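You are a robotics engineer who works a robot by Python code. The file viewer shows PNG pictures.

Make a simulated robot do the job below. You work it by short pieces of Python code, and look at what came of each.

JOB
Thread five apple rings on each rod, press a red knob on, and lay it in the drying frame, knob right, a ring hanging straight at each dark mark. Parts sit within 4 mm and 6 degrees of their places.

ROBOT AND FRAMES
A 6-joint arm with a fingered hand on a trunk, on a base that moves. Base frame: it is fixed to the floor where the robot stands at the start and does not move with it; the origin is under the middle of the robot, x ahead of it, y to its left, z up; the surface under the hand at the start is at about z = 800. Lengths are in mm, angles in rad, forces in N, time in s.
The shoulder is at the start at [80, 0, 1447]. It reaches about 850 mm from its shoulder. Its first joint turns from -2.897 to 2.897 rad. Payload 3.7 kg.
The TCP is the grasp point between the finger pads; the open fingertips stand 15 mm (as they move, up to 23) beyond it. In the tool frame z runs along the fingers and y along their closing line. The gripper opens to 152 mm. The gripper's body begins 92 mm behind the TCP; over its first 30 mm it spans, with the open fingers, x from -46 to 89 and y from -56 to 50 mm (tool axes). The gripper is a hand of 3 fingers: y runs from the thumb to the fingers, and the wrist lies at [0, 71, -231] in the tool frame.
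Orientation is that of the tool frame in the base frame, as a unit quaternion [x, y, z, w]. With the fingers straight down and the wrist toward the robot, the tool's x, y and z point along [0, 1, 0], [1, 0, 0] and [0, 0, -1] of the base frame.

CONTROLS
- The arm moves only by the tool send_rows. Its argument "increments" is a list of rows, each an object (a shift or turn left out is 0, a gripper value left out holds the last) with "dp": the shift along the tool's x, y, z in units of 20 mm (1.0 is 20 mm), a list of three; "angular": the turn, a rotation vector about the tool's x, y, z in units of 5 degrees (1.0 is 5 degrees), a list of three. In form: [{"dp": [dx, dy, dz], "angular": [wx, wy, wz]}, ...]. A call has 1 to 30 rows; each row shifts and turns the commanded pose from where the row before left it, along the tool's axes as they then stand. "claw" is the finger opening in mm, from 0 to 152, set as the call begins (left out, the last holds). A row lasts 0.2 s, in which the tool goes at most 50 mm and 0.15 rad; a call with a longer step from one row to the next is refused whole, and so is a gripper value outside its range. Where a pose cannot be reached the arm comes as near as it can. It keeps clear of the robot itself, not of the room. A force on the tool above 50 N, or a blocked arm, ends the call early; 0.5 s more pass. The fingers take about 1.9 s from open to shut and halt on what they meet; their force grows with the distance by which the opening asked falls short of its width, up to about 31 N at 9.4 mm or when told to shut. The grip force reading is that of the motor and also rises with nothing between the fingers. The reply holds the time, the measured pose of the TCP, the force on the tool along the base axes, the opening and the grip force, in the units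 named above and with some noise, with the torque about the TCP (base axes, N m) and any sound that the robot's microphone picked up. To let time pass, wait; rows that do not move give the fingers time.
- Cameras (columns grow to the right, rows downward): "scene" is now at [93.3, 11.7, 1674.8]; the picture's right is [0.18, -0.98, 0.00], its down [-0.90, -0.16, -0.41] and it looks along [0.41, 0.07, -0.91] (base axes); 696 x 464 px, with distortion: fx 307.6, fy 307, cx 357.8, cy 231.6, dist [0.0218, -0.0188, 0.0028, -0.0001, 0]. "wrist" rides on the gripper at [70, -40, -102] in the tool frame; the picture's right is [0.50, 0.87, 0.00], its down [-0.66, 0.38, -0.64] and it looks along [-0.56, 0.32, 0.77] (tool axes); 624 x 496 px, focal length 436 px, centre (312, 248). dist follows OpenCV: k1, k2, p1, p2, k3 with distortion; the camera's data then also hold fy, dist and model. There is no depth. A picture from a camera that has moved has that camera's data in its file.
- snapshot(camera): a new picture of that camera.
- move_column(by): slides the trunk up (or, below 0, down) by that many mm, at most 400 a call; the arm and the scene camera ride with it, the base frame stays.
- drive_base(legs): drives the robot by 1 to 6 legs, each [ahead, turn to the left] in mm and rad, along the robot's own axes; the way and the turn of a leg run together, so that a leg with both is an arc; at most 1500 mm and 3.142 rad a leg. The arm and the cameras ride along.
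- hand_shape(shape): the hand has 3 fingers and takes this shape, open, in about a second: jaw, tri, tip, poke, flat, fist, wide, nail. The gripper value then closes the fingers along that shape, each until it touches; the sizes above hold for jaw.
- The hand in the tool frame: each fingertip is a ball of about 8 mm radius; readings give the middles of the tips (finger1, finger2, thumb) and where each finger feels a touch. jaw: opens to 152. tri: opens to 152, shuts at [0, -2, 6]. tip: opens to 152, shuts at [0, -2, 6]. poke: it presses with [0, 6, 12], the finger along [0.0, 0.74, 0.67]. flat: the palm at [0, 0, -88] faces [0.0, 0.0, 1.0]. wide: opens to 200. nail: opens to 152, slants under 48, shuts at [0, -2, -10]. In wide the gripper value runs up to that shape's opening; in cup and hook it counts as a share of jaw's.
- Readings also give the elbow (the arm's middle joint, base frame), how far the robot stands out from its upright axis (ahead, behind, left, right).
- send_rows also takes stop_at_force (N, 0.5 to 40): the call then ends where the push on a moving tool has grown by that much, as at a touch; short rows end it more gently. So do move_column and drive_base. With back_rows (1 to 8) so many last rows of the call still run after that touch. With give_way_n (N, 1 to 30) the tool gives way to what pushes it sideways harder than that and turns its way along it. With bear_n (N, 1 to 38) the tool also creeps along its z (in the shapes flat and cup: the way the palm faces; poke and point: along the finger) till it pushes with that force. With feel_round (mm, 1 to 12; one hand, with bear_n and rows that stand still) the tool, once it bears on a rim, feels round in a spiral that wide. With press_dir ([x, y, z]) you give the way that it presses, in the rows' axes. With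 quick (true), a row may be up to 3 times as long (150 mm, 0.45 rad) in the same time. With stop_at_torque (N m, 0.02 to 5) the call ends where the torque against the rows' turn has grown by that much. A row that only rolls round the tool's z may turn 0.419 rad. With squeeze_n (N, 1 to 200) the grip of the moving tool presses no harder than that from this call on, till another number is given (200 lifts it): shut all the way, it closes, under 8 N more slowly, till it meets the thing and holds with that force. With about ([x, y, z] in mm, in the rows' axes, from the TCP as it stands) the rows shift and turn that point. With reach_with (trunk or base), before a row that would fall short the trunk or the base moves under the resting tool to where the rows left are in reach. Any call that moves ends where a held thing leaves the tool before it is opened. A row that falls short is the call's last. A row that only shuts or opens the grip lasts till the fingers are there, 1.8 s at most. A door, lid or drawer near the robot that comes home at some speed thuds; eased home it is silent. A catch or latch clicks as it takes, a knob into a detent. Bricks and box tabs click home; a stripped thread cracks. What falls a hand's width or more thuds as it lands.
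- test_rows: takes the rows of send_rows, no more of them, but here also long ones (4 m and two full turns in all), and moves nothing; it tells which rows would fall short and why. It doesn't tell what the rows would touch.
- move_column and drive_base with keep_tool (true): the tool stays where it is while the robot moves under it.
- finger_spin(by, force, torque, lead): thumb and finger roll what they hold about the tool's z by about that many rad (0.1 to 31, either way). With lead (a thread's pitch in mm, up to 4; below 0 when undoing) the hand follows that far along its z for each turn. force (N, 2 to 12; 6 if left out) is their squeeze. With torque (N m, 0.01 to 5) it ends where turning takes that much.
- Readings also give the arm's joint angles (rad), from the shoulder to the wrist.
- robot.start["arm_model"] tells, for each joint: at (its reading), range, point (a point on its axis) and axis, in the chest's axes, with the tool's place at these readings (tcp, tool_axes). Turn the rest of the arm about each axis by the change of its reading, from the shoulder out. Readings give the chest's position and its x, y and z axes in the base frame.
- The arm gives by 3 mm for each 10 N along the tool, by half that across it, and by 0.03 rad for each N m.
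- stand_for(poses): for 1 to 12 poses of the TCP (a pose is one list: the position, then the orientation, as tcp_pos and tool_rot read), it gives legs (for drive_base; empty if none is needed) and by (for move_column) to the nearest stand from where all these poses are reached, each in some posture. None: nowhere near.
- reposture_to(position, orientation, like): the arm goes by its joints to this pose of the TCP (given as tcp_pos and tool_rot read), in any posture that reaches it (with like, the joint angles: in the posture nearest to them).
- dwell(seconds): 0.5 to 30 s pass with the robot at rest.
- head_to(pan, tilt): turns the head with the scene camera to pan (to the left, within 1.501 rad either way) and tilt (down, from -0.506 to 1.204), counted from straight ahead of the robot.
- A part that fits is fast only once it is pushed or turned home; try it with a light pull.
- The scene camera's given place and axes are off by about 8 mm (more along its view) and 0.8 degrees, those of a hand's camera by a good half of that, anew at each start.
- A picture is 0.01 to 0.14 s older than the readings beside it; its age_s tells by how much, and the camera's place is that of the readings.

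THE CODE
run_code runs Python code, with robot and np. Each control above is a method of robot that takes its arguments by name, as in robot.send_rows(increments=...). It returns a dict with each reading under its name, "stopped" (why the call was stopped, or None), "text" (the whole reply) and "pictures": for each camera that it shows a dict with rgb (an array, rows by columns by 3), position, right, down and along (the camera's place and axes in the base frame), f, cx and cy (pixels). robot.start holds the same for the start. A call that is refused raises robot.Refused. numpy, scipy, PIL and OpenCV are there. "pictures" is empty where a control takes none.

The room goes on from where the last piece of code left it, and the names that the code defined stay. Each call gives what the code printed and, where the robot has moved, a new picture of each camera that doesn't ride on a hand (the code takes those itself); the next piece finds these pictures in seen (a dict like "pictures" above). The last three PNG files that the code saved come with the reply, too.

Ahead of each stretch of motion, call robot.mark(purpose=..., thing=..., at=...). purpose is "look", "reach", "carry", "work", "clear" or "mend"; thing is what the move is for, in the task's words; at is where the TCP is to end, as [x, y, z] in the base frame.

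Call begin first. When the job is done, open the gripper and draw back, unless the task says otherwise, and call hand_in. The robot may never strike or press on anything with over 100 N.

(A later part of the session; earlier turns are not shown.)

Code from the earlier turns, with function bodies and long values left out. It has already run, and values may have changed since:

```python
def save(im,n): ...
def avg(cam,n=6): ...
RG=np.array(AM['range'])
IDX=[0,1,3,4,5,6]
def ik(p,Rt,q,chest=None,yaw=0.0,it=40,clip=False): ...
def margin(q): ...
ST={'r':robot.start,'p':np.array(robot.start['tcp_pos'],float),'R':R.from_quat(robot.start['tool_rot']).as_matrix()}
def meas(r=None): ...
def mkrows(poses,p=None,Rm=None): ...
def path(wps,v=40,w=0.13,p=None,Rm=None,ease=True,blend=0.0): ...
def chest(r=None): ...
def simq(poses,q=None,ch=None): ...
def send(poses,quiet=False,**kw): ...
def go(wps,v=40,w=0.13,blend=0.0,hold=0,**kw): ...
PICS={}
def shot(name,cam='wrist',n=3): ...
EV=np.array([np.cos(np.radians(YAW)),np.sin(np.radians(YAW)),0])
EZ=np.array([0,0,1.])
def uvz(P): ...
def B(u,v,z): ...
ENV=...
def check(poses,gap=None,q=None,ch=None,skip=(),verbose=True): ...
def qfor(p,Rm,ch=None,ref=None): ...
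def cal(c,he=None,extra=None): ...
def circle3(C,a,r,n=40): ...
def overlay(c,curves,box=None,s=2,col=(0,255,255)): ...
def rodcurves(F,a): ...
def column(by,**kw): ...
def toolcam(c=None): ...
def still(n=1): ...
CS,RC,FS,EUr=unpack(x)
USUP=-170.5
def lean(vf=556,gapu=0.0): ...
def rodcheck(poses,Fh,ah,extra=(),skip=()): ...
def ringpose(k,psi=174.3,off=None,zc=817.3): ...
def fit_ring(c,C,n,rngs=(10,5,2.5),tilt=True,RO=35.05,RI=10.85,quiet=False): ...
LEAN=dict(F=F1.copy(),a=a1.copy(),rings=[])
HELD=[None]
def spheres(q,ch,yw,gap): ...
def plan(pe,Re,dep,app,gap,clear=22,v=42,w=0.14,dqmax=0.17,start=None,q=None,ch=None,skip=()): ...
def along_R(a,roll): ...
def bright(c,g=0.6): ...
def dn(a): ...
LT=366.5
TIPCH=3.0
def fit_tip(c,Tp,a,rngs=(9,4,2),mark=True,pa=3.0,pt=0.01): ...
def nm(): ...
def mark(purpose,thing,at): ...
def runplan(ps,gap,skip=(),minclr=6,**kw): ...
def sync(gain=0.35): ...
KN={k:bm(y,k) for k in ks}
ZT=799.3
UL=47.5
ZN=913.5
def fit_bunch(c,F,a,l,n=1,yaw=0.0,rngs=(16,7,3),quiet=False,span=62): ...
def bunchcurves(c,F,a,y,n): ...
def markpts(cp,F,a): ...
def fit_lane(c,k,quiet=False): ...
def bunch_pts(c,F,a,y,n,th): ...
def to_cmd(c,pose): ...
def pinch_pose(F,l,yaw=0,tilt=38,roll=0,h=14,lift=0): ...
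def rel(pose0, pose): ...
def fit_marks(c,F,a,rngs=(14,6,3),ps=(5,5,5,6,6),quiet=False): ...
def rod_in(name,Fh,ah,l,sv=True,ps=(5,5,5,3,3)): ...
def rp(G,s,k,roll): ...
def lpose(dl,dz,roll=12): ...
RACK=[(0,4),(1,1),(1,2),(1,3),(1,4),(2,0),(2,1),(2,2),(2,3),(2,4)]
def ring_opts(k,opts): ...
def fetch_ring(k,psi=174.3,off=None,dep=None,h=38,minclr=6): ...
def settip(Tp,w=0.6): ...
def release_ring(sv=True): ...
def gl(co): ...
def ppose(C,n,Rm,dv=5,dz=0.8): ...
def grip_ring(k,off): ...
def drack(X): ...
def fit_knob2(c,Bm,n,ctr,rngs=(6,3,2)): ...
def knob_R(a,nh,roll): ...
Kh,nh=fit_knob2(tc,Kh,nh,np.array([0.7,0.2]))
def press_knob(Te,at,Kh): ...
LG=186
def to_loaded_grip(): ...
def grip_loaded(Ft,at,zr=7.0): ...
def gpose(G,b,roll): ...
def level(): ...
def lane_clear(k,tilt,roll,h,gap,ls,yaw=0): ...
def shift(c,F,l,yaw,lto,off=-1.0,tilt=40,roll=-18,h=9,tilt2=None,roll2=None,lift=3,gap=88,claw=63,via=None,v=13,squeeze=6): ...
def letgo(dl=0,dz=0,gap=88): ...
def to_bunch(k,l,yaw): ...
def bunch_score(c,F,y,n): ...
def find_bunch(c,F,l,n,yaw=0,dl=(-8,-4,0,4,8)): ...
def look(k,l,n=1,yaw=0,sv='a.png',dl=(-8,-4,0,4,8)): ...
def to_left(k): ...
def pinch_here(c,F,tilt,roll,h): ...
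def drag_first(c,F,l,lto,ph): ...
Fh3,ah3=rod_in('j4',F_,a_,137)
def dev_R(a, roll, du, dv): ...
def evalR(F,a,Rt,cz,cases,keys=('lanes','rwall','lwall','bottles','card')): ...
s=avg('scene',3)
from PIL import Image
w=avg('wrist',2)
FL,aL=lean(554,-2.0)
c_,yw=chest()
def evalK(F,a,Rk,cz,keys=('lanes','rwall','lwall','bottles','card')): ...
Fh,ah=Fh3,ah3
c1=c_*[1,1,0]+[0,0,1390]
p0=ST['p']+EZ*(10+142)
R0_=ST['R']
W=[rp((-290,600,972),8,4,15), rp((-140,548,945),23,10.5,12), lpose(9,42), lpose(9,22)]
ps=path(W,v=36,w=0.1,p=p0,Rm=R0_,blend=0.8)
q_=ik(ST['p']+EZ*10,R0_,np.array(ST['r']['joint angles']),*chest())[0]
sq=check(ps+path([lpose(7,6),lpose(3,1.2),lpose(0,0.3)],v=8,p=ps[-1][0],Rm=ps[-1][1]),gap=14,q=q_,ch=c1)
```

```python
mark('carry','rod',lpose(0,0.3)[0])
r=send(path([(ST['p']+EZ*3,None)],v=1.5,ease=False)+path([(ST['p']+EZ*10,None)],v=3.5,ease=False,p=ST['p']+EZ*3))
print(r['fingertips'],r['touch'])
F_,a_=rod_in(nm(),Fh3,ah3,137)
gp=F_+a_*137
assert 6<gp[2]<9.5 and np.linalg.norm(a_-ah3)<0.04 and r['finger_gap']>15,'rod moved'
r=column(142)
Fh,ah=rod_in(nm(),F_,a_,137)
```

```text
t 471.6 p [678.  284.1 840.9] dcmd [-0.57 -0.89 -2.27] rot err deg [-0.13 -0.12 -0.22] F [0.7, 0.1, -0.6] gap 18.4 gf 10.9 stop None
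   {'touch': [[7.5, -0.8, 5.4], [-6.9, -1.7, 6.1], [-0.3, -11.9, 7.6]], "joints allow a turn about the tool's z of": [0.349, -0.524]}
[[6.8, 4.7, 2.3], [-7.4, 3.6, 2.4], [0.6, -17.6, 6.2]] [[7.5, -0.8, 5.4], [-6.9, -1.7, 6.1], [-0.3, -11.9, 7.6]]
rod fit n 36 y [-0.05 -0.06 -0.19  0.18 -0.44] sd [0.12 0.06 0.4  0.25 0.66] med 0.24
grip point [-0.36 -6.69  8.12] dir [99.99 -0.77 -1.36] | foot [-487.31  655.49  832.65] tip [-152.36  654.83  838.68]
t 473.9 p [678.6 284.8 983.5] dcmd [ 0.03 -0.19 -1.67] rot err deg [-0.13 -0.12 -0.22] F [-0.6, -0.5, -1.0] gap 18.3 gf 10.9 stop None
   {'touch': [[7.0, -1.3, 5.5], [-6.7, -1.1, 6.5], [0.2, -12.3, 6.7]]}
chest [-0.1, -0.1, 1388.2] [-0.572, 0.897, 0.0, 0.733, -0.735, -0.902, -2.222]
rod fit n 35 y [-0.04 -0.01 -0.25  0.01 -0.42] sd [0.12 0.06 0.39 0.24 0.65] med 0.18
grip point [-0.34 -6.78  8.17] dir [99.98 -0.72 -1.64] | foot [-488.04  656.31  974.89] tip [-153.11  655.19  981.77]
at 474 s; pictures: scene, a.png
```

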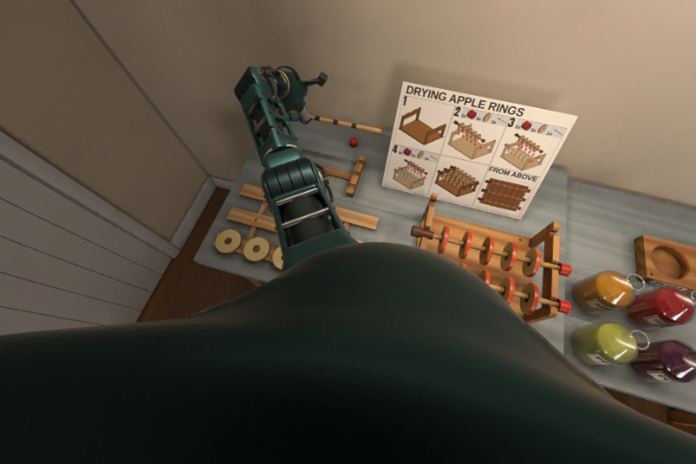

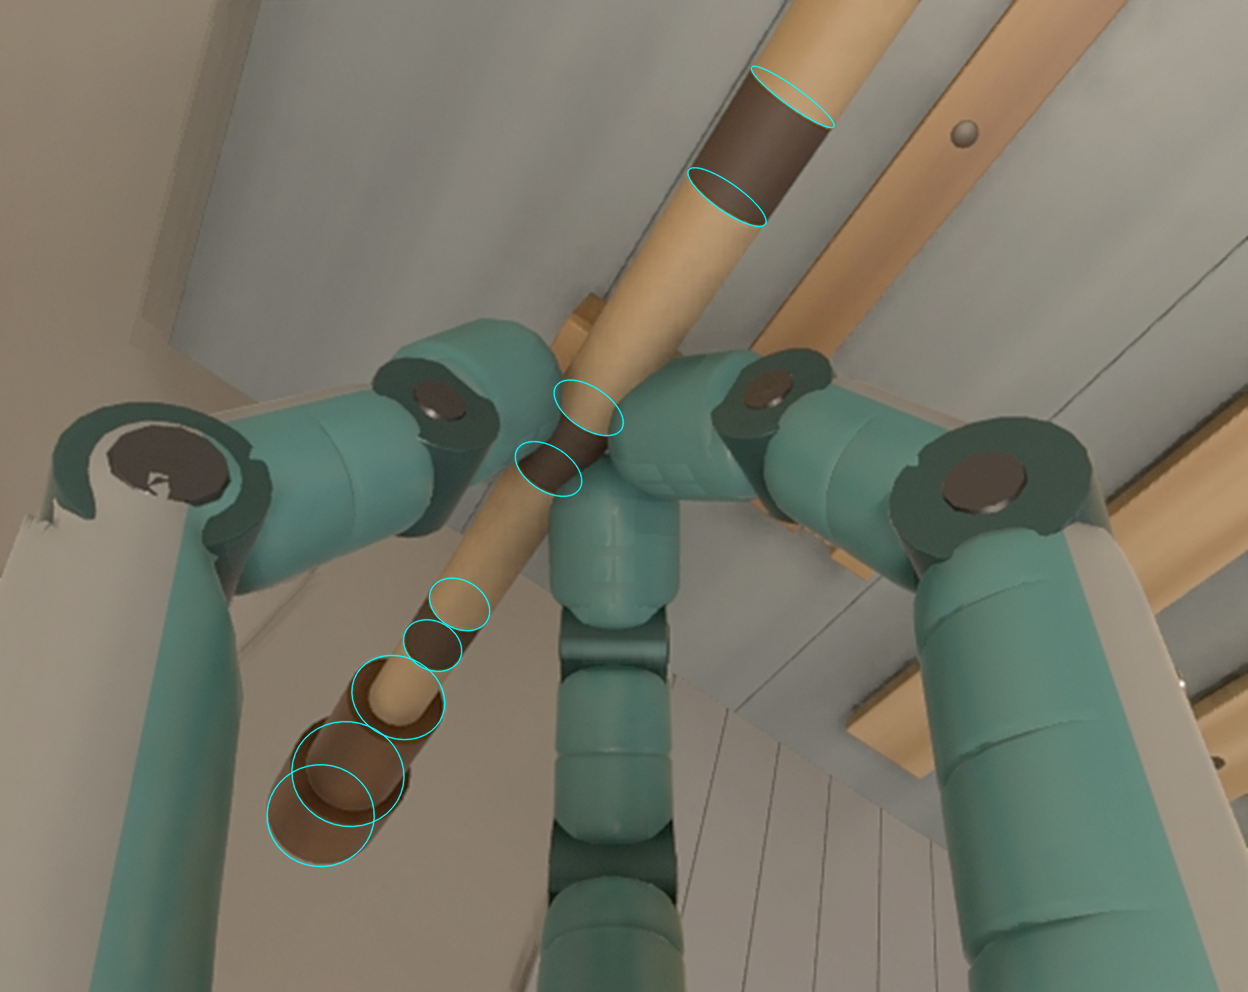

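```python
sync()
FL,aL=lean(556,-2.0)
W=[rp((-285,600,974),9,4.5,15), rp((-135,549,948),23.5,10.5,12), lpose(10,44), lpose(9,22)]
ps=path(W,v=33,w=0.09,blend=0.8)
sq=check(ps,gap=14); rodcheck(ps,Fh,ah)
t=robot.test_rows(increments=mkrows(ps))['text']; assert 'every row' in t,t
r=send(ps); sync()
Fh,ah=rod_in(nm(),Fh,ah,137)
print('want foot',uvz(FL+aL*9+EZ*22),'tip',uvz(FL+aL*344+EZ*22))
```

```text
n 13 ikerr 0.02 margin 0.25 dq 0.17 qend [-0.31  0.24  0.    1.58 -0.79 -1.21 -2.71] {}
rod clearance {'table': (26.4, 4, 12), 'stand': (6.2, 4, 12), 'lwall': (5.6, 232, 12)}
t 477.0 p [525.9 -10.  903.9] dcmd [ 1.45 -0.26 -0.54] rot err deg [0.09 0.02 0.12] F [0.0, -0.3, -0.8] gap 18.3 gf 10.8 stop None
   {'touch': [[7.3, -0.2, 6.3], [-7.3, -0.8, 6.8], [-0.1, -11.8, 6.2]], "joints allow a turn about the tool's z of": [1.571, -0.175]}
rod fit n 38 y [-0.14  0.   -0.5   0.01 -0.63] sd [0.12 0.07 0.4  0.24 0.65] med 0.24
grip point [-0.44 -6.89  8.5 ] dir [99.97 -0.75 -2.23] | foot [-157.95  555.86  835.55] tip [135.15 497.85 987.06]
want foot [-158.35  554.43  836.96] tip [135.31 495.89 987.15]
at 477 s; pictures: scene, a.png
```

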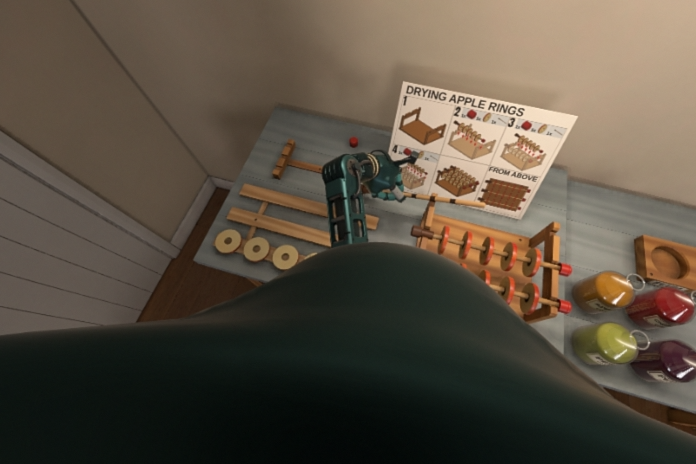

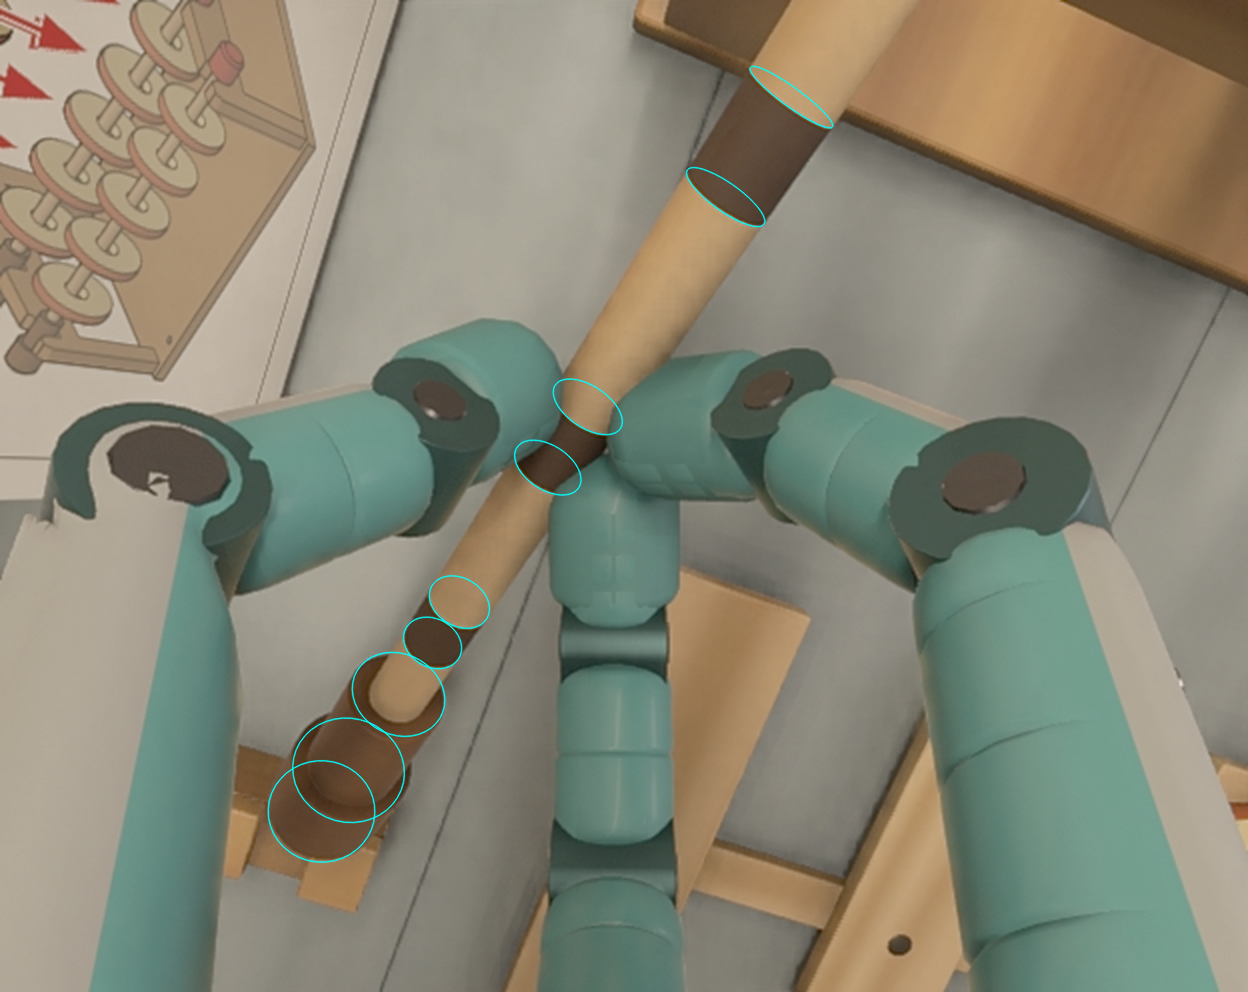

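```python
ps=path([lpose(7,6),lpose(3,1.2),lpose(0,0.3)],v=6)
r=send(ps+[ps[-1]],stop_at_force=6); print(r['ft_force'],r['wrist_torque'])
F_,a_=rod_in(nm(),Fh,ah,137); p,Rm=meas()
Fw,aw=p+Rm@F_,Rm@a_; print('want foot',uvz(FL),'tip',uvz(FL+aL*335))
f,a=uvz(Fw),uvz(aw); print('at wall',f+a*(UL-f[0])/a[0],'want',uvz(FL)+uvz(aL)*(UL-uvz(FL)[0])/uvz(aL)[0])
```

```text
t 478.7 p [526.8  -2.5 879.7] dcmd [ 0.18 -0.51  0.66] rot err deg [-0.24  0.09  0.07] F [0.2, 0.5, -1.2] gap 18.3 gf 12.0 stop None
   {'touch': [[6.6, -0.7, 6.1], [-6.2, -1.0, 5.7], [-0.5, -11.9, 6.1]], "joints allow a turn about the tool's z of": [1.745, -0.175]}
[0.2, 0.5, -1.2] [0.0, -0.01, -0.02]
rod fit n 39 y [-0.16 -0.03 -0.56 -0.12 -0.72] sd [0.12 0.07 0.38 0.21 0.63] med 0.18
grip point [-0.44 -6.91  8.51] dir [99.97 -0.72 -2.27] | foot [-165.46  556.07  811.3 ] tip [127.55 497.95 962.92]
want foot [-166.24  556.    810.92] tip [127.42 497.46 961.12]
at wall [ 47.5  513.83 921.49] want [ 47.5  513.4  920.24]
at 479 s; pictures: scene, a.png
```

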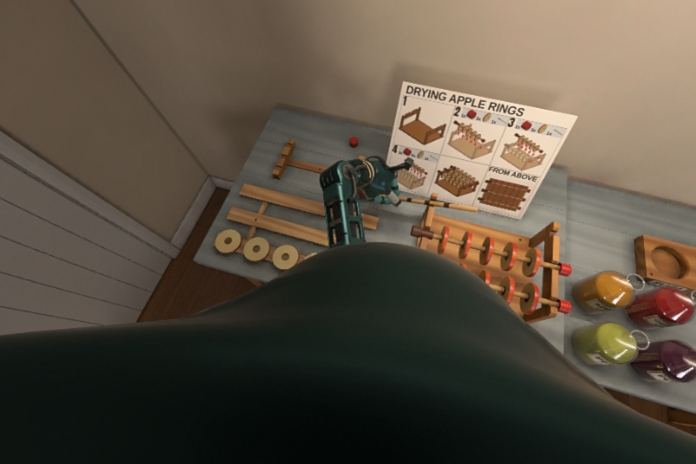

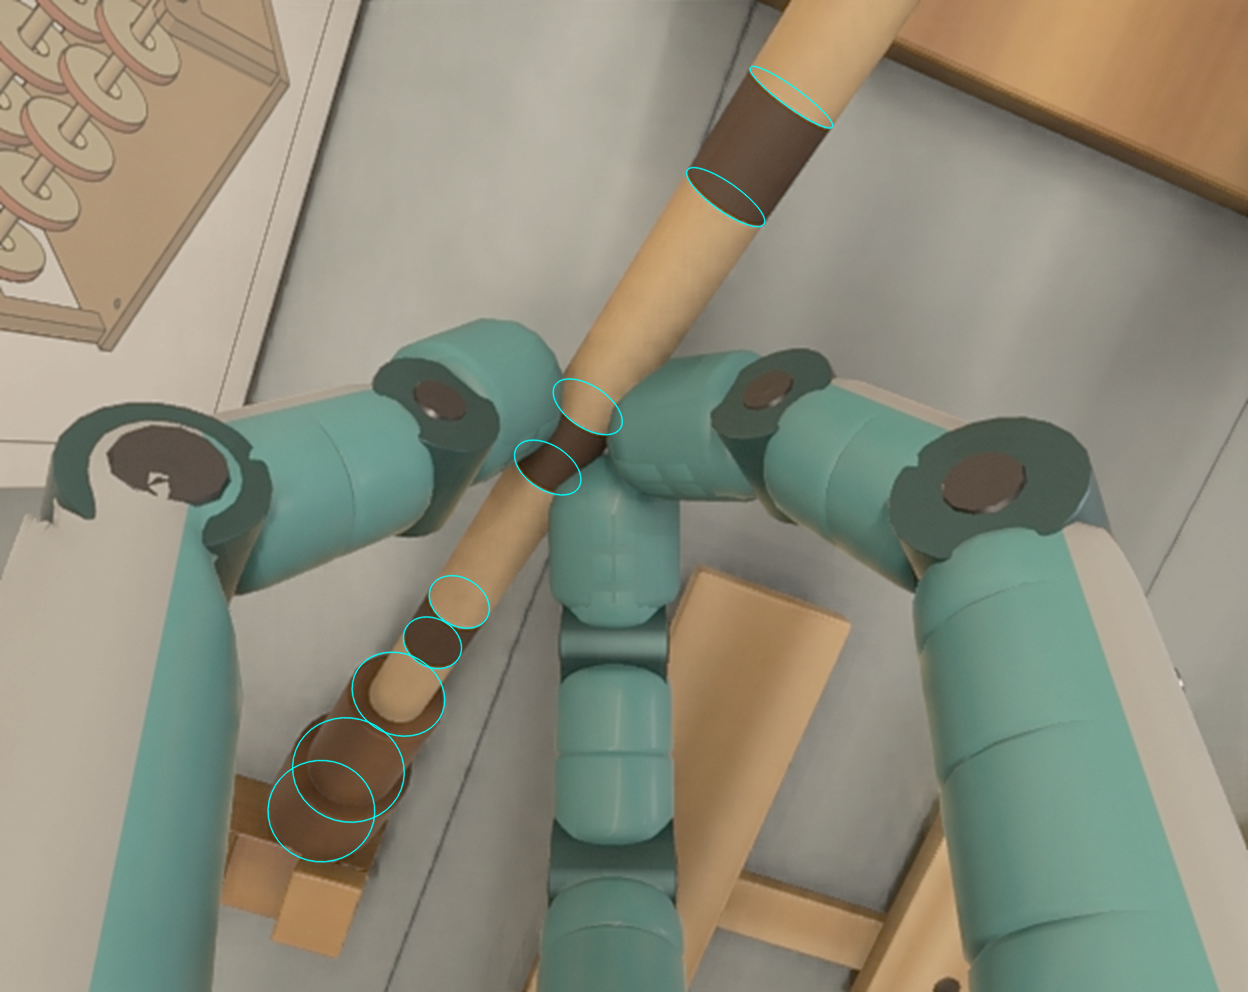

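```python
r=send([(ST['p']-EZ*1.5-aL*0.6,ST['R'])]*3); print(r.get('mean force'))
mark('clear','rod',ST['p']+EZ*40)
r=send(still(3),claw=40,quiet=True)
F_,a_=rod_in(nm(),F_,a_,137); p,Rm=meas()
Fw,aw=p+Rm@F_,Rm@a_; f,a=uvz(Fw),uvz(aw); print('at wall',f+a*(UL-f[0])/a[0], 'tip',uvz(Fw+aw*LT),uvz(FL+aL*LT))
```

```text
t 479.4 p [526.7  -2.4 879.5] dcmd [-0.08 -0.93  2.23] rot err deg [-0.26 -0.07  0.11] F [-1.9, -0.9, 1.9] gap 17.9 gf 10.8 stop None
   {'mean force': [-0.26, -0.22, 1.83], 'touch': [[6.2, -0.8, 4.8], [-6.3, -1.0, 6.4], [0.4, -11.5, 6.7]], "joints allow a turn about the tool's z of": [1.745, -0.175]}
[-0.26, -0.22, 1.83]
rod fit n 48 y [-0.08 -0.05 -0.23 -0.14 -0.39] sd [0.1  0.06 0.33 0.21 0.56] med 0.22
grip point [ 0.21 -6.64  7.31] dir [99.97 -0.56 -2.58] | foot [-166.4   555.34  810.86] tip [126.3  496.51 962.81]
at wall [ 47.5  512.35 921.9 ] tip [153.83 490.97 977.09] [155.04 491.96 975.24]
at 481 s; pictures: scene, a.png
```

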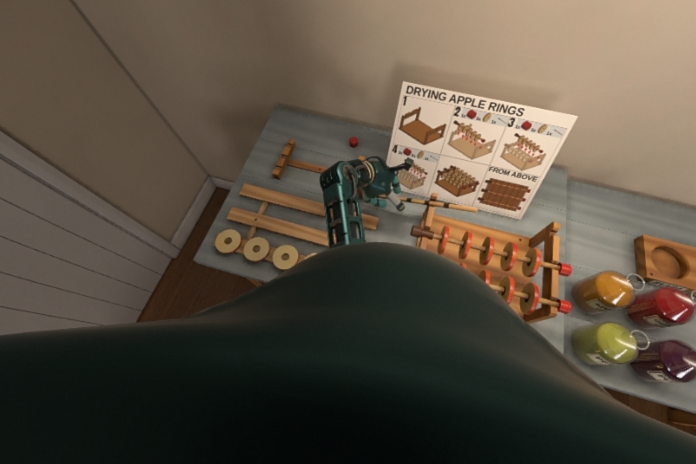

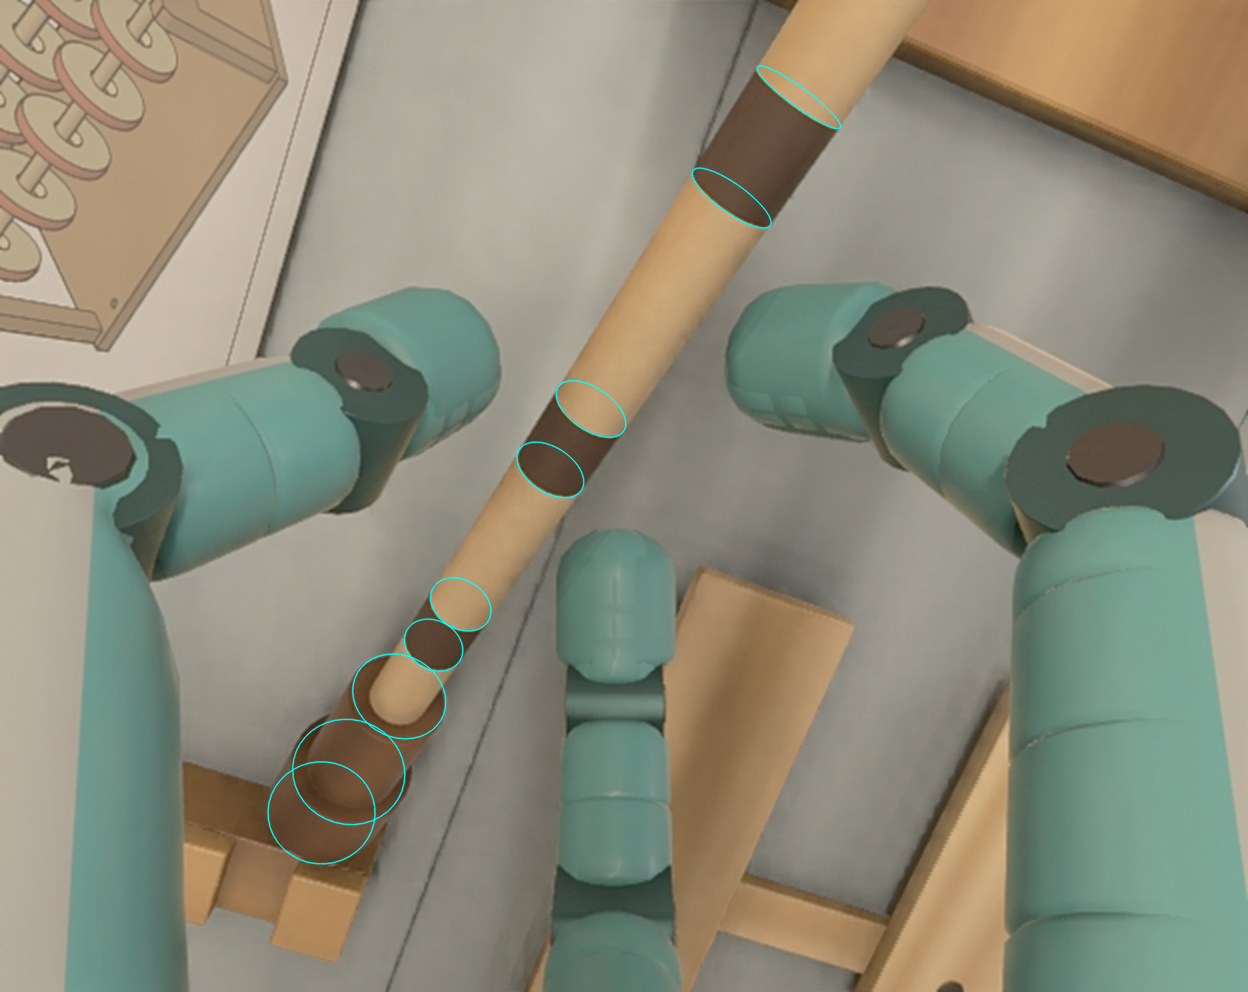

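```python
FOOT=Fw.copy(); LEAN.update(F=Fw.copy(),a=aw.copy(),rings=[],knob=0)
settip(B(154.3,490.4,976.2),0.6); print(uvz(LEAN['F']),uvz(LEAN['a']),uvz(LEAN['F']+LEAN['a']*LT))
sync(0.7)
for k in RACK: print(k,uvz(RC[k])); ring_opts(k,[(174.3,-7*EV)])
k=(2,4); g,Rg=ringpose(k,174.3,-7*EV)
ps=plan(g+EZ*38,Rg,-ST['R'][:,2]*60,EZ*60,88); check(ps,gap=88)
c,yw=chest(); print([round(min((f(X)-rr).min() for f in ENV.values())) for X,rr in [spheres(s[:7],c,yw,88)[1:] for s in simq(ps)]])
r=fetch_ring(k,dep=-ST['R'][:,2]*60)
```

```text
[-166.34  555.33  810.89] [ 0.87 -0.18  0.45] [154.11 490.63 976.56]
(2, 0) [-464.03  299.07  821.92]
174.3 [ 0. -7.  0.] 0.74 0.61 {'lean': np.float64(305.2), 'stand': np.float64(176.3), 'lwall': np.float64(301.2), 'lanes': np.float64(293.7), 'knobs': np.float64(416.2), 'card': np.float64(399.0)} rings 7.3
(2, 1) [-377.96  298.8   821.92]
174.3 [ 0. -7.  0.] 0.61 0.5 {'lean': np.float64(253.8), 'stand': np.float64(173.5), 'lwall': np.float64(220.5), 'lanes': np.float64(221.3), 'knobs': np.float64(385.6), 'card': np.float64(344.1)} rings 7.3
(2, 2) [-291.89  298.53  821.92]
174.3 [ 0. -7.  0.] 0.6 0.49 {'lean': np.float64(216.8), 'stand': np.float64(173.8), 'lwall': np.float64(186.4), 'lanes': np.float64(197.3), 'knobs': np.float64(362.7), 'card': np.float64(302.8)} rings 7.3
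(2, 3) [-205.82  298.27  821.92]
174.3 [ 0. -7.  0.] 0.66 0.53 {'lean': np.float64(182.0), 'stand': np.float64(174.0), 'lwall': np.float64(157.5), 'lanes': np.float64(122.1), 'knobs': np.float64(358.1), 'card': np.float64(265.6)} rings 7.3
(2, 4) [-119.75  298.    821.92]
174.3 [ 0. -7.  0.] 0.51 0.37 {'lean': np.float64(166.4), 'stand': np.float64(180.9), 'lwall': np.float64(71.5), 'lanes': np.float64(36.3), 'knobs': np.float64(372.4), 'card': np.float64(244.2)} rings 7.7
n 8 ikerr 0.02 margin 0.34 dq 0.15 qend [-0.58 -0.34  0.    2.19 -0.43 -1.29 -2.47] {'rack': (26, 'f2', 7), 'lean': (21, 'f2', 1)}
[27, 21, 37, 46, 47, 46, 41, 26]
n 8 ikerr 0.02 margin 0.34 dq 0.15 qend [-0.58 -0.34  0.    2.19 -0.43 -1.29 -2.47] {'rack': (26, 'f2', 7), 'lean': (21, 'f2', 1)}
ring seen [-120.11  299.41  822.63] off [-0.37  1.41  0.71]
down, error [ 0.84 -0.58  1.25]
held [ 0.21 -0.44  1.18] [   0.22   -0.75 -100.  ] 65.5 12.0 [[31.7, 17.0, 6.6], [-29.7, 18.6, 6.7], [-1.8, -34.7, 5.3]] [0.07, 0.06, -0.14]
at 487 s; pictures: scene
```

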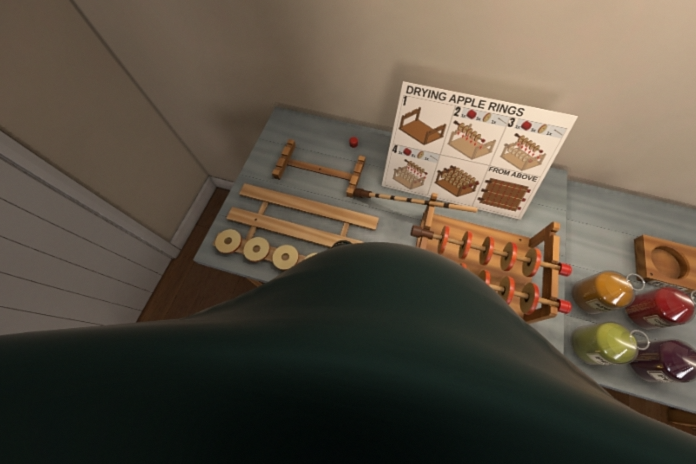

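```python
DEV=(0,10,6); RCH=np.array([0,0,6.])
def pre_thread(lift=13,dep=70,run=True):
    F,a=LEAN['F'],LEAN['a']; Rt=dev_R(a,*DEV)
    pre=[(ST['p']+EZ*lift*0.35,ST['R']),(ST['p']+EZ*lift,ST['R'])]
    ps=pre+plan(F+a*(LT+26)-Rt@RCH,Rt,EZ*dep,a*40+EZ*8,66,start=pre[-1],v=38,w=0.125,dqmax=0.14,clear=26)
    return ps
def clrs(ps,gap):
    c,yw=chest(); o=[]
    for s in simq(ps):
        n_,X,rr=spheres(s[:7],c,yw,gap); b=min(((f(X)-rr).min(),k,n_[(f(X)-rr).argmin()]) for k,f in ENV.items()); o.append(f"{b[0]:.0f}:{b[1]}/{b[2]}")
    print(o)
ps=pre_thread(); sq=check(ps,gap=66); clrs(ps,66); print(np.array([uvz(p) for p,_ in ps]).round()); print(sq[:,8].round(2))
print(robot.test_rows(increments=mkrows(ps[:30]))['text'])
```

```text
n 20 ikerr 0.06 margin 0.04 dq 0.11 qend [ 0.8   0.72  0.    1.1   0.2  -1.95 -2.11] {'table': (14, 'f2', 0), 'rack': (1, 'ring', 0), 'lwall': (41, 'f2', 11), 'lean': (24, 'ring', 19), 'lanes': (26, 'f2', 19)}
['1:rack/ring', '10:rack/ring', '21:rack/f1', '44:rack/f1', '65:lanes/cam', '59:lanes/cam', '60:lanes/cam', '69:lean/f2', '56:lanes/f0', '52:lanes/f0', '43:lwall/f2', '41:lwall/f2', '41:lean/ring', '35:lean/ring', '27:lean/ring', '26:lean/ring', '32:lean/ring', '38:lean/ring', '35:lanes/ring', '24:lean/ring']
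[[-121.  291.  828.]
 [-121.  291.  837.]
 [-124.  299.  853.]
 [-130.  325.  878.]
 [-129.  356.  898.]
 [-122.  388.  916.]
 [-109.  417.  934.]
 [ -89.  444.  950.]
 [ -66.  468.  965.]
 [ -38.  488.  980.]
 [  -7.  503.  994.]
 [  26.  514. 1007.]
 [  60.  521. 1018.]
 [  94.  522. 1026.]
 [ 124.  520. 1031.]
 [ 150.  514. 1032.]
 [ 170.  507. 1028.]
 [ 184.  498. 1020.]
 [ 189.  488. 1003.]
 [ 182.  486.  992.]]
[0.5  0.47 0.42 0.39 0.4  0.43 0.39 0.33 0.28 0.24 0.19 0.15 0.12 0.09 0.07 0.05 0.04 0.04 0.05 0.05]
every row is in reach
fingertips at the last pose, as now bent (base frame): [[434.0, -206.0, 1003.0], [503.0, -219.0, 1003.0], [461.0, -248.0, 954.0]]
at 487 s; pictures: scene
```

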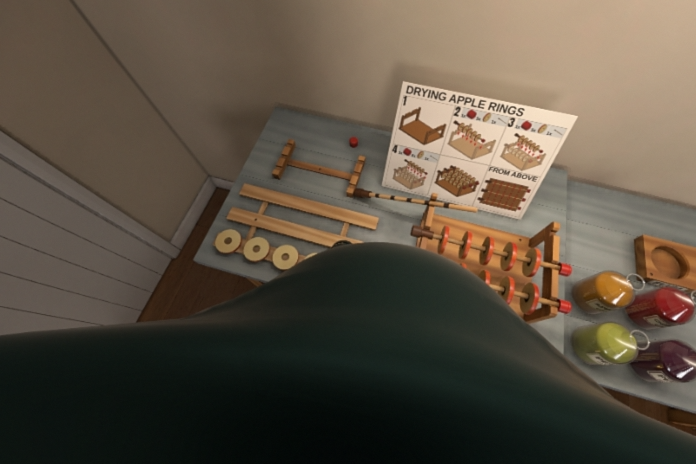

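```python
DEV=(2,10,9)
print(evalR(LEAN['F'],LEAN['a'],dev_R(LEAN['a'],*DEV),1388,[(LT+32,66,'ring'),(340,66,'ring'),(337,88,None),(LT+20,88,None)],keys=('lanes','lwall')))
mark('carry','apple ring',LEAN['F']+LEAN['a']*340)
ps=pre_thread(); clrs(ps,66)
r=runplan(ps,66,minclr=-12); assert 61<r['finger_gap']<70 and not r['stopped']
sync()
n=nm(); shot(n,n=3); tc=toolcam(PICS[n]); Ch,nh_=fit_ring(tc,np.array([0,0,1.]),np.array([0,0,-1.]),(8,3),quiet=True); print('ring in hand',Ch,nh_*100)
c=cal(PICS[n]); F,a=LEAN['F'],LEAN['a']; Tp=F+a*LT
save(overlay(bright(c),[circle3(Tp-a*TIPCH,a,5.9),circle3(Tp,a,3.7)]+rodcurves(F,a)),'a.png')
print(ST['r']['joint angles'],ST['r']['chest position'])
```

```text
(0.09, {'lanes': (17.3, 'cam', 337), 'lwall': (54.5, 'f0', 337)})
['3:rack/f1', '10:rack/f1', '21:rack/f1', '44:rack/f1', '61:lanes/cam', '53:lanes/cam', '53:lanes/cam', '60:lean/f2', '48:lean/f2', '40:lean/f2', '29:lwall/f2', '30:lwall/f2', '38:lean/f2', '34:lean/f2', '28:lean/f2', '31:lean/f2', '39:lean/f2', '38:lanes/f2', '29:lanes/f2']
n 19 ikerr 0.06 margin 0.07 dq 0.12 qend [ 0.79  0.74  0.    1.07  0.21 -1.93 -2.19] {'table': (14, 'f2', 0), 'rack': (3, 'f1', 0), 'lwall': (29, 'f2', 10), 'lean': (28, 'f2', 14), 'lanes': (29, 'f2', 18)}
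t 490.8 p [ 465.8 -230.1  991. ] dcmd [ 0.41 -1.11 -0.91] rot err deg [-0.18  0.17  0.04] F [-0.6, -0.2, -0.6] gap 65.6 gf 12.0 stop None
   {'touch': [[29.3, 16.6, 5.8], [-29.9, 17.3, 5.9], [-0.5, -35.4, 6.6]], "joints allow a turn about the tool's z of": [0.349, -1.047]}
ring in hand [-0.13 -0.5   1.52] [   0.52   -0.69 -100.  ]
[0.792, 0.737, 0.0, 1.072, 0.204, -1.925, -2.185] [-0.2, 1.2, 1386.7]
at 491 s; pictures: scene, a.png
```

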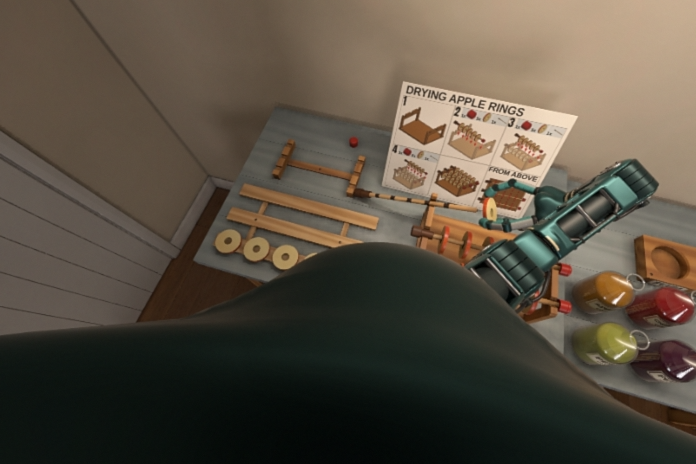

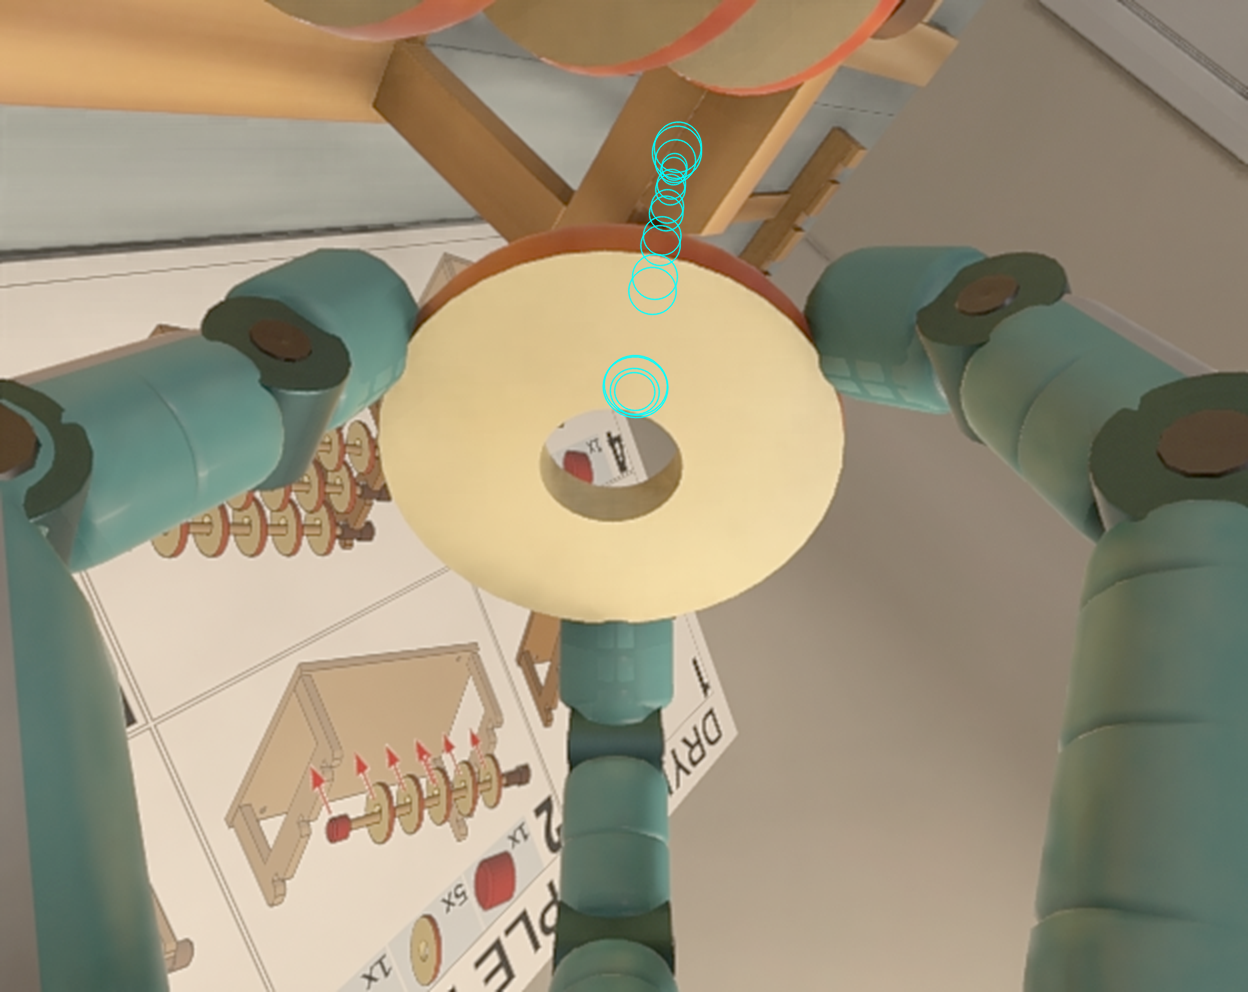

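```python
def slide_on(l_end,Ch,**kw):
    F,a=LEAN['F'],LEAN['a']; Rt=dev_R(a,*DEV); e=Rt@(Ch+[0,0,4.25])
    ps=path([(F+a*(LT+10)-e,Rt),(F+a*(LT-10)-e,Rt),(F+a*(l_end-6)-e+dn(a)*2,Rt)],v=13)
    return send(ps,**kw)
r=slide_on(340,Ch,stop_at_force=4)
assert not r['stopped']
n=nm(); shot(n,n=2); tc=toolcam(PICS[n]); Ch2,nh2=fit_ring(tc,Ch,np.array([0,0,-1.]),(8,3),quiet=True); print('ring in hand',Ch2,nh2*100)
c=cal(PICS[n]); F,a=LEAN['F'],LEAN['a']; Tp,a_=fit_tip(c,F+a*LT,a,mark=False); print('tip',uvz(Tp),'moved',uvz(Tp-F-a*LT))
save(overlay(bright(c),[circle3(Tp-a*TIPCH,a,5.9),circle3(Tp,a,3.7)]),'a.png')
```

```text
t 493.6 p [ 480.5 -178.4  964.2] dcmd [0.09 1.09 0.25] rot err deg [0.34 0.24 0.1 ] F [-0.9, -1.2, 0.2] gap 64.9 gf 11.9 stop None
   {'touch': [[30.5, 17.1, 5.8], [-29.8, 18.6, 6.0], [-1.1, -35.4, 6.2]], "joints allow a turn about the tool's z of": [0.349, -1.047]}
ring in hand [-0.24 -0.45  1.78] [   0.5    -0.14 -100.  ]
tip fit n [0, 5, 1] y [-5.74  0.31  0.19  0.24 -0.29] sd [1.31 0.77 0.4  0.99 0.96] med 0.16
tip [149.1  491.31 973.81] moved [-5.01  0.68 -2.75]
at 494 s; pictures: scene, a.png
```

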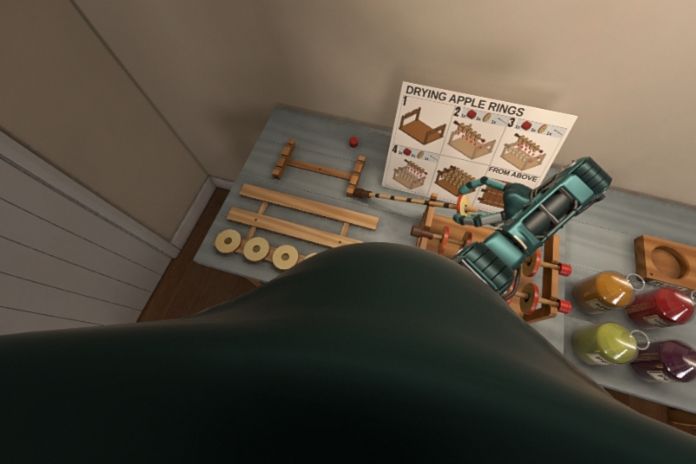

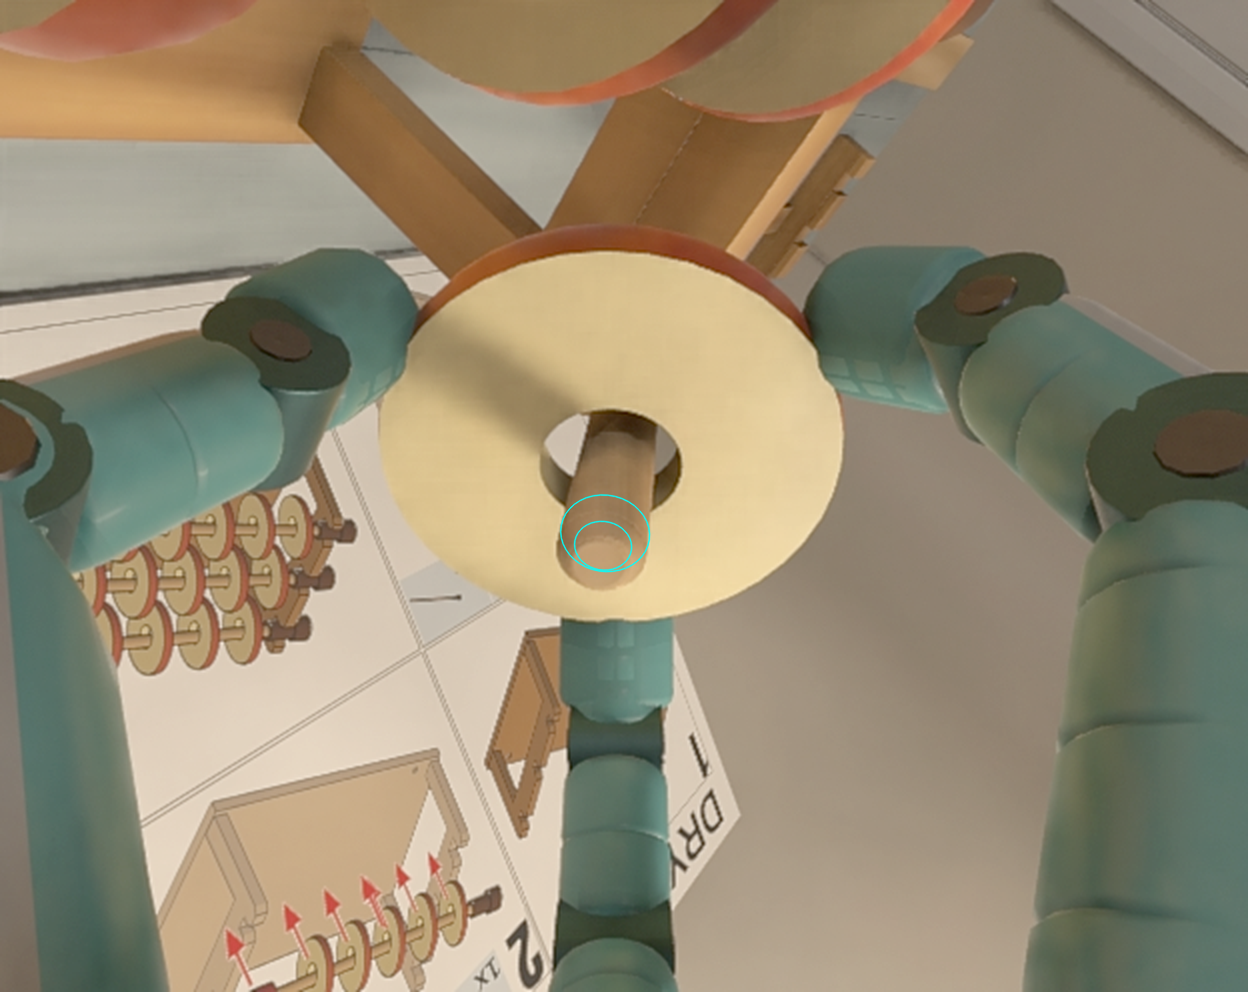

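```python
def release3(sv=True):
    F,a=LEAN['F'],LEAN['a']; mark('clear','apple ring',F+a*(LT+20))
    send(still(1),claw=88,quiet=True); HELD[0]=None; sync()
    go([(F+a*(LT+14)-ST['R']@RCH,None)],v=26,quiet=True); sync()
    n=nm(); shot(n,n=3); c=cal(PICS[n]); Tp,a_=fit_tip(c,F+a*LT,a,mark=False,pa=1.5); print('tip',uvz(Tp),'moved',uvz(Tp-F-a*LT))
    if sv: save(overlay(bright(c),[circle3(Tp-a_*TIPCH,a_,5.9),circle3(Tp,a_,3.7)]),'a.png')
    return Tp
Tp=release3()
```

```text
tip fit n [0, 4, 9] y [-3.62 -0.61 -0.63  0.14 -0.17] sd [2.22 0.92 0.51 1.   0.98] med 0.38
tip [150.81 491.96 975.45] moved [-3.3   1.33 -1.1 ]
at 496 s; pictures: scene, a.png
```

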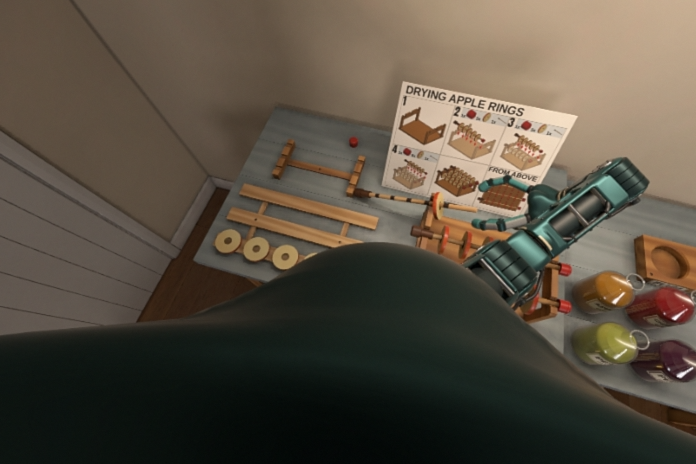

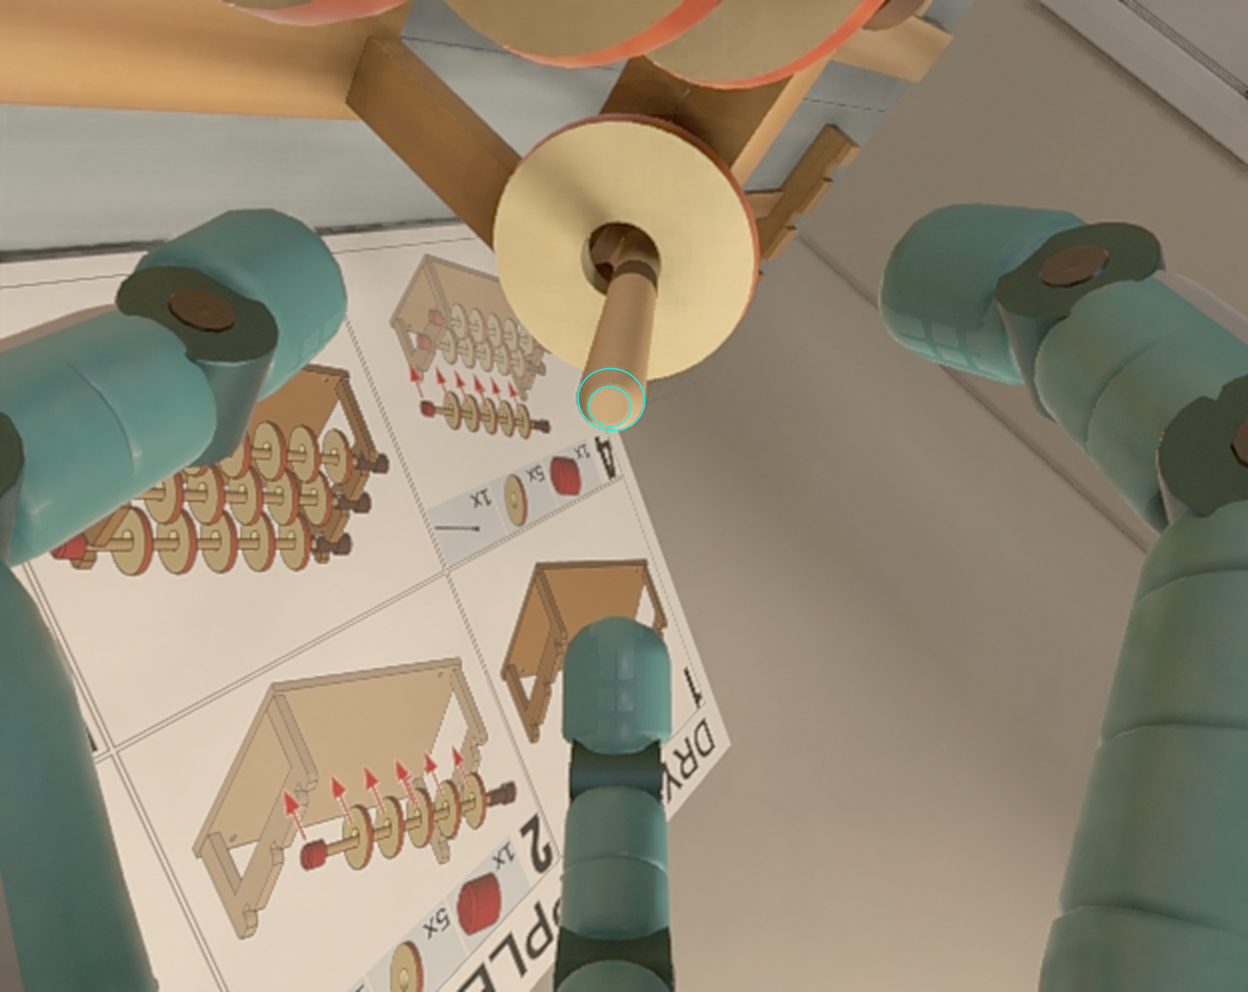

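```python
def lat_tip(Tp,w):
    F,a=LEAN['F'],LEAN['a']; d=Tp-(F+a*LT); d-=a*(d@a); settip(F+a*LT+d,w); print('lateral',uvz(d),'tip now',uvz(LEAN['F']+LEAN['a']*LT))
lat_tip(Tp,0.4); LEAN['rings']=[268]
def thread3(l_end):
    mark('carry','apple ring',LEAN['F']+LEAN['a']*l_end)
    ps=pre_thread(); r=runplan(ps,66,quiet=True,minclr=-12); assert 61<r['finger_gap']<70 and not r['stopped'],'ring lost'
    sync()
    n=nm(); shot(n,n=2); tc=toolcam(PICS[n]); Ch,nh_=fit_ring(tc,np.array([0,0,1.]),np.array([0,0,-1.]),(8,3),quiet=True); print('ring in hand',Ch,nh_*100)
    assert np.hypot(*Ch[:2])<3 and -0.5<Ch[2]<4 and np.hypot(*nh_[:2])<0.08,'ring askew'
    return slide_on(l_end,Ch)
k=(2,3); g,Rg=ringpose(k,174.3,-7*EV)
ps=plan(g+EZ*38,Rg,LEAN['a']*30+EZ*45,EZ*60,88); clrs(ps,88); check(ps,gap=88)
r=fetch_ring(k,dep=LEAN['a']*30+EZ*45)
ps=pre_thread(); clrs(ps,66)
```

```text
lateral [-0.14  0.69  0.53] tip now [154.06 490.9  976.77]
['37:lanes/f2', '29:lean/f2', '28:lean/f2', '33:lean/f2', '31:lean/f0', '18:lean/f2', '26:lean/f2', '49:lean/f2', '66:lean/cam', '79:lean/cam', '100:lean/f2', '108:lanes/cam', '109:rack/f0', '88:rack/f0', '67:rack/f0', '42:rack/f1', '26:rack/f2']
n 17 ikerr 0.03 margin 0.06 dq 0.14 qend [-0.86 -0.15  0.    2.04 -0.56 -1.46 -2.25] {'rack': (26, 'f2', 16), 'lwall': (28, 'f2', 6), 'lean': (18, 'f2', 5), 'lanes': (37, 'f2', 0)}
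n 17 ikerr 0.03 margin 0.06 dq 0.14 qend [-0.86 -0.15  0.    2.04 -0.56 -1.46 -2.25] {'rack': (26, 'f2', 16), 'lwall': (28, 'f2', 6), 'lean': (18, 'f2', 5), 'lanes': (37, 'f2', 0)}
ring seen [-206.44  299.17  821.98] off [-0.62  0.9   0.07]
down, error [1.1  1.17 2.31]
held [0.24 0.07 1.37] [  -0.24   -0.33 -100.  ] 65.1 11.7 [[30.6, 16.3, 5.3], [-30.1, 18.1, 6.0], [-0.3, -34.8, 5.6]] [-0.06, 0.08, 0.16]
['2:rack/ring', '10:rack/f0', '20:rack/f1', '39:rack/f1', '55:rack/f2', '68:rack/f2', '78:rack/f2', '76:lean/f2', '64:lean/f2', '58:lean/f2', '57:lean/ring', '54:lean/ring', '34:lean/ring', '26:lean/ring', '37:lean/ring', '45:lean/ring', '37:lean/ring', '41:lean/ring', '49:lean/ring', '52:lean/ring', '35:lanes/ring', '24:lean/ring']
at 503 s; pictures: scene
```

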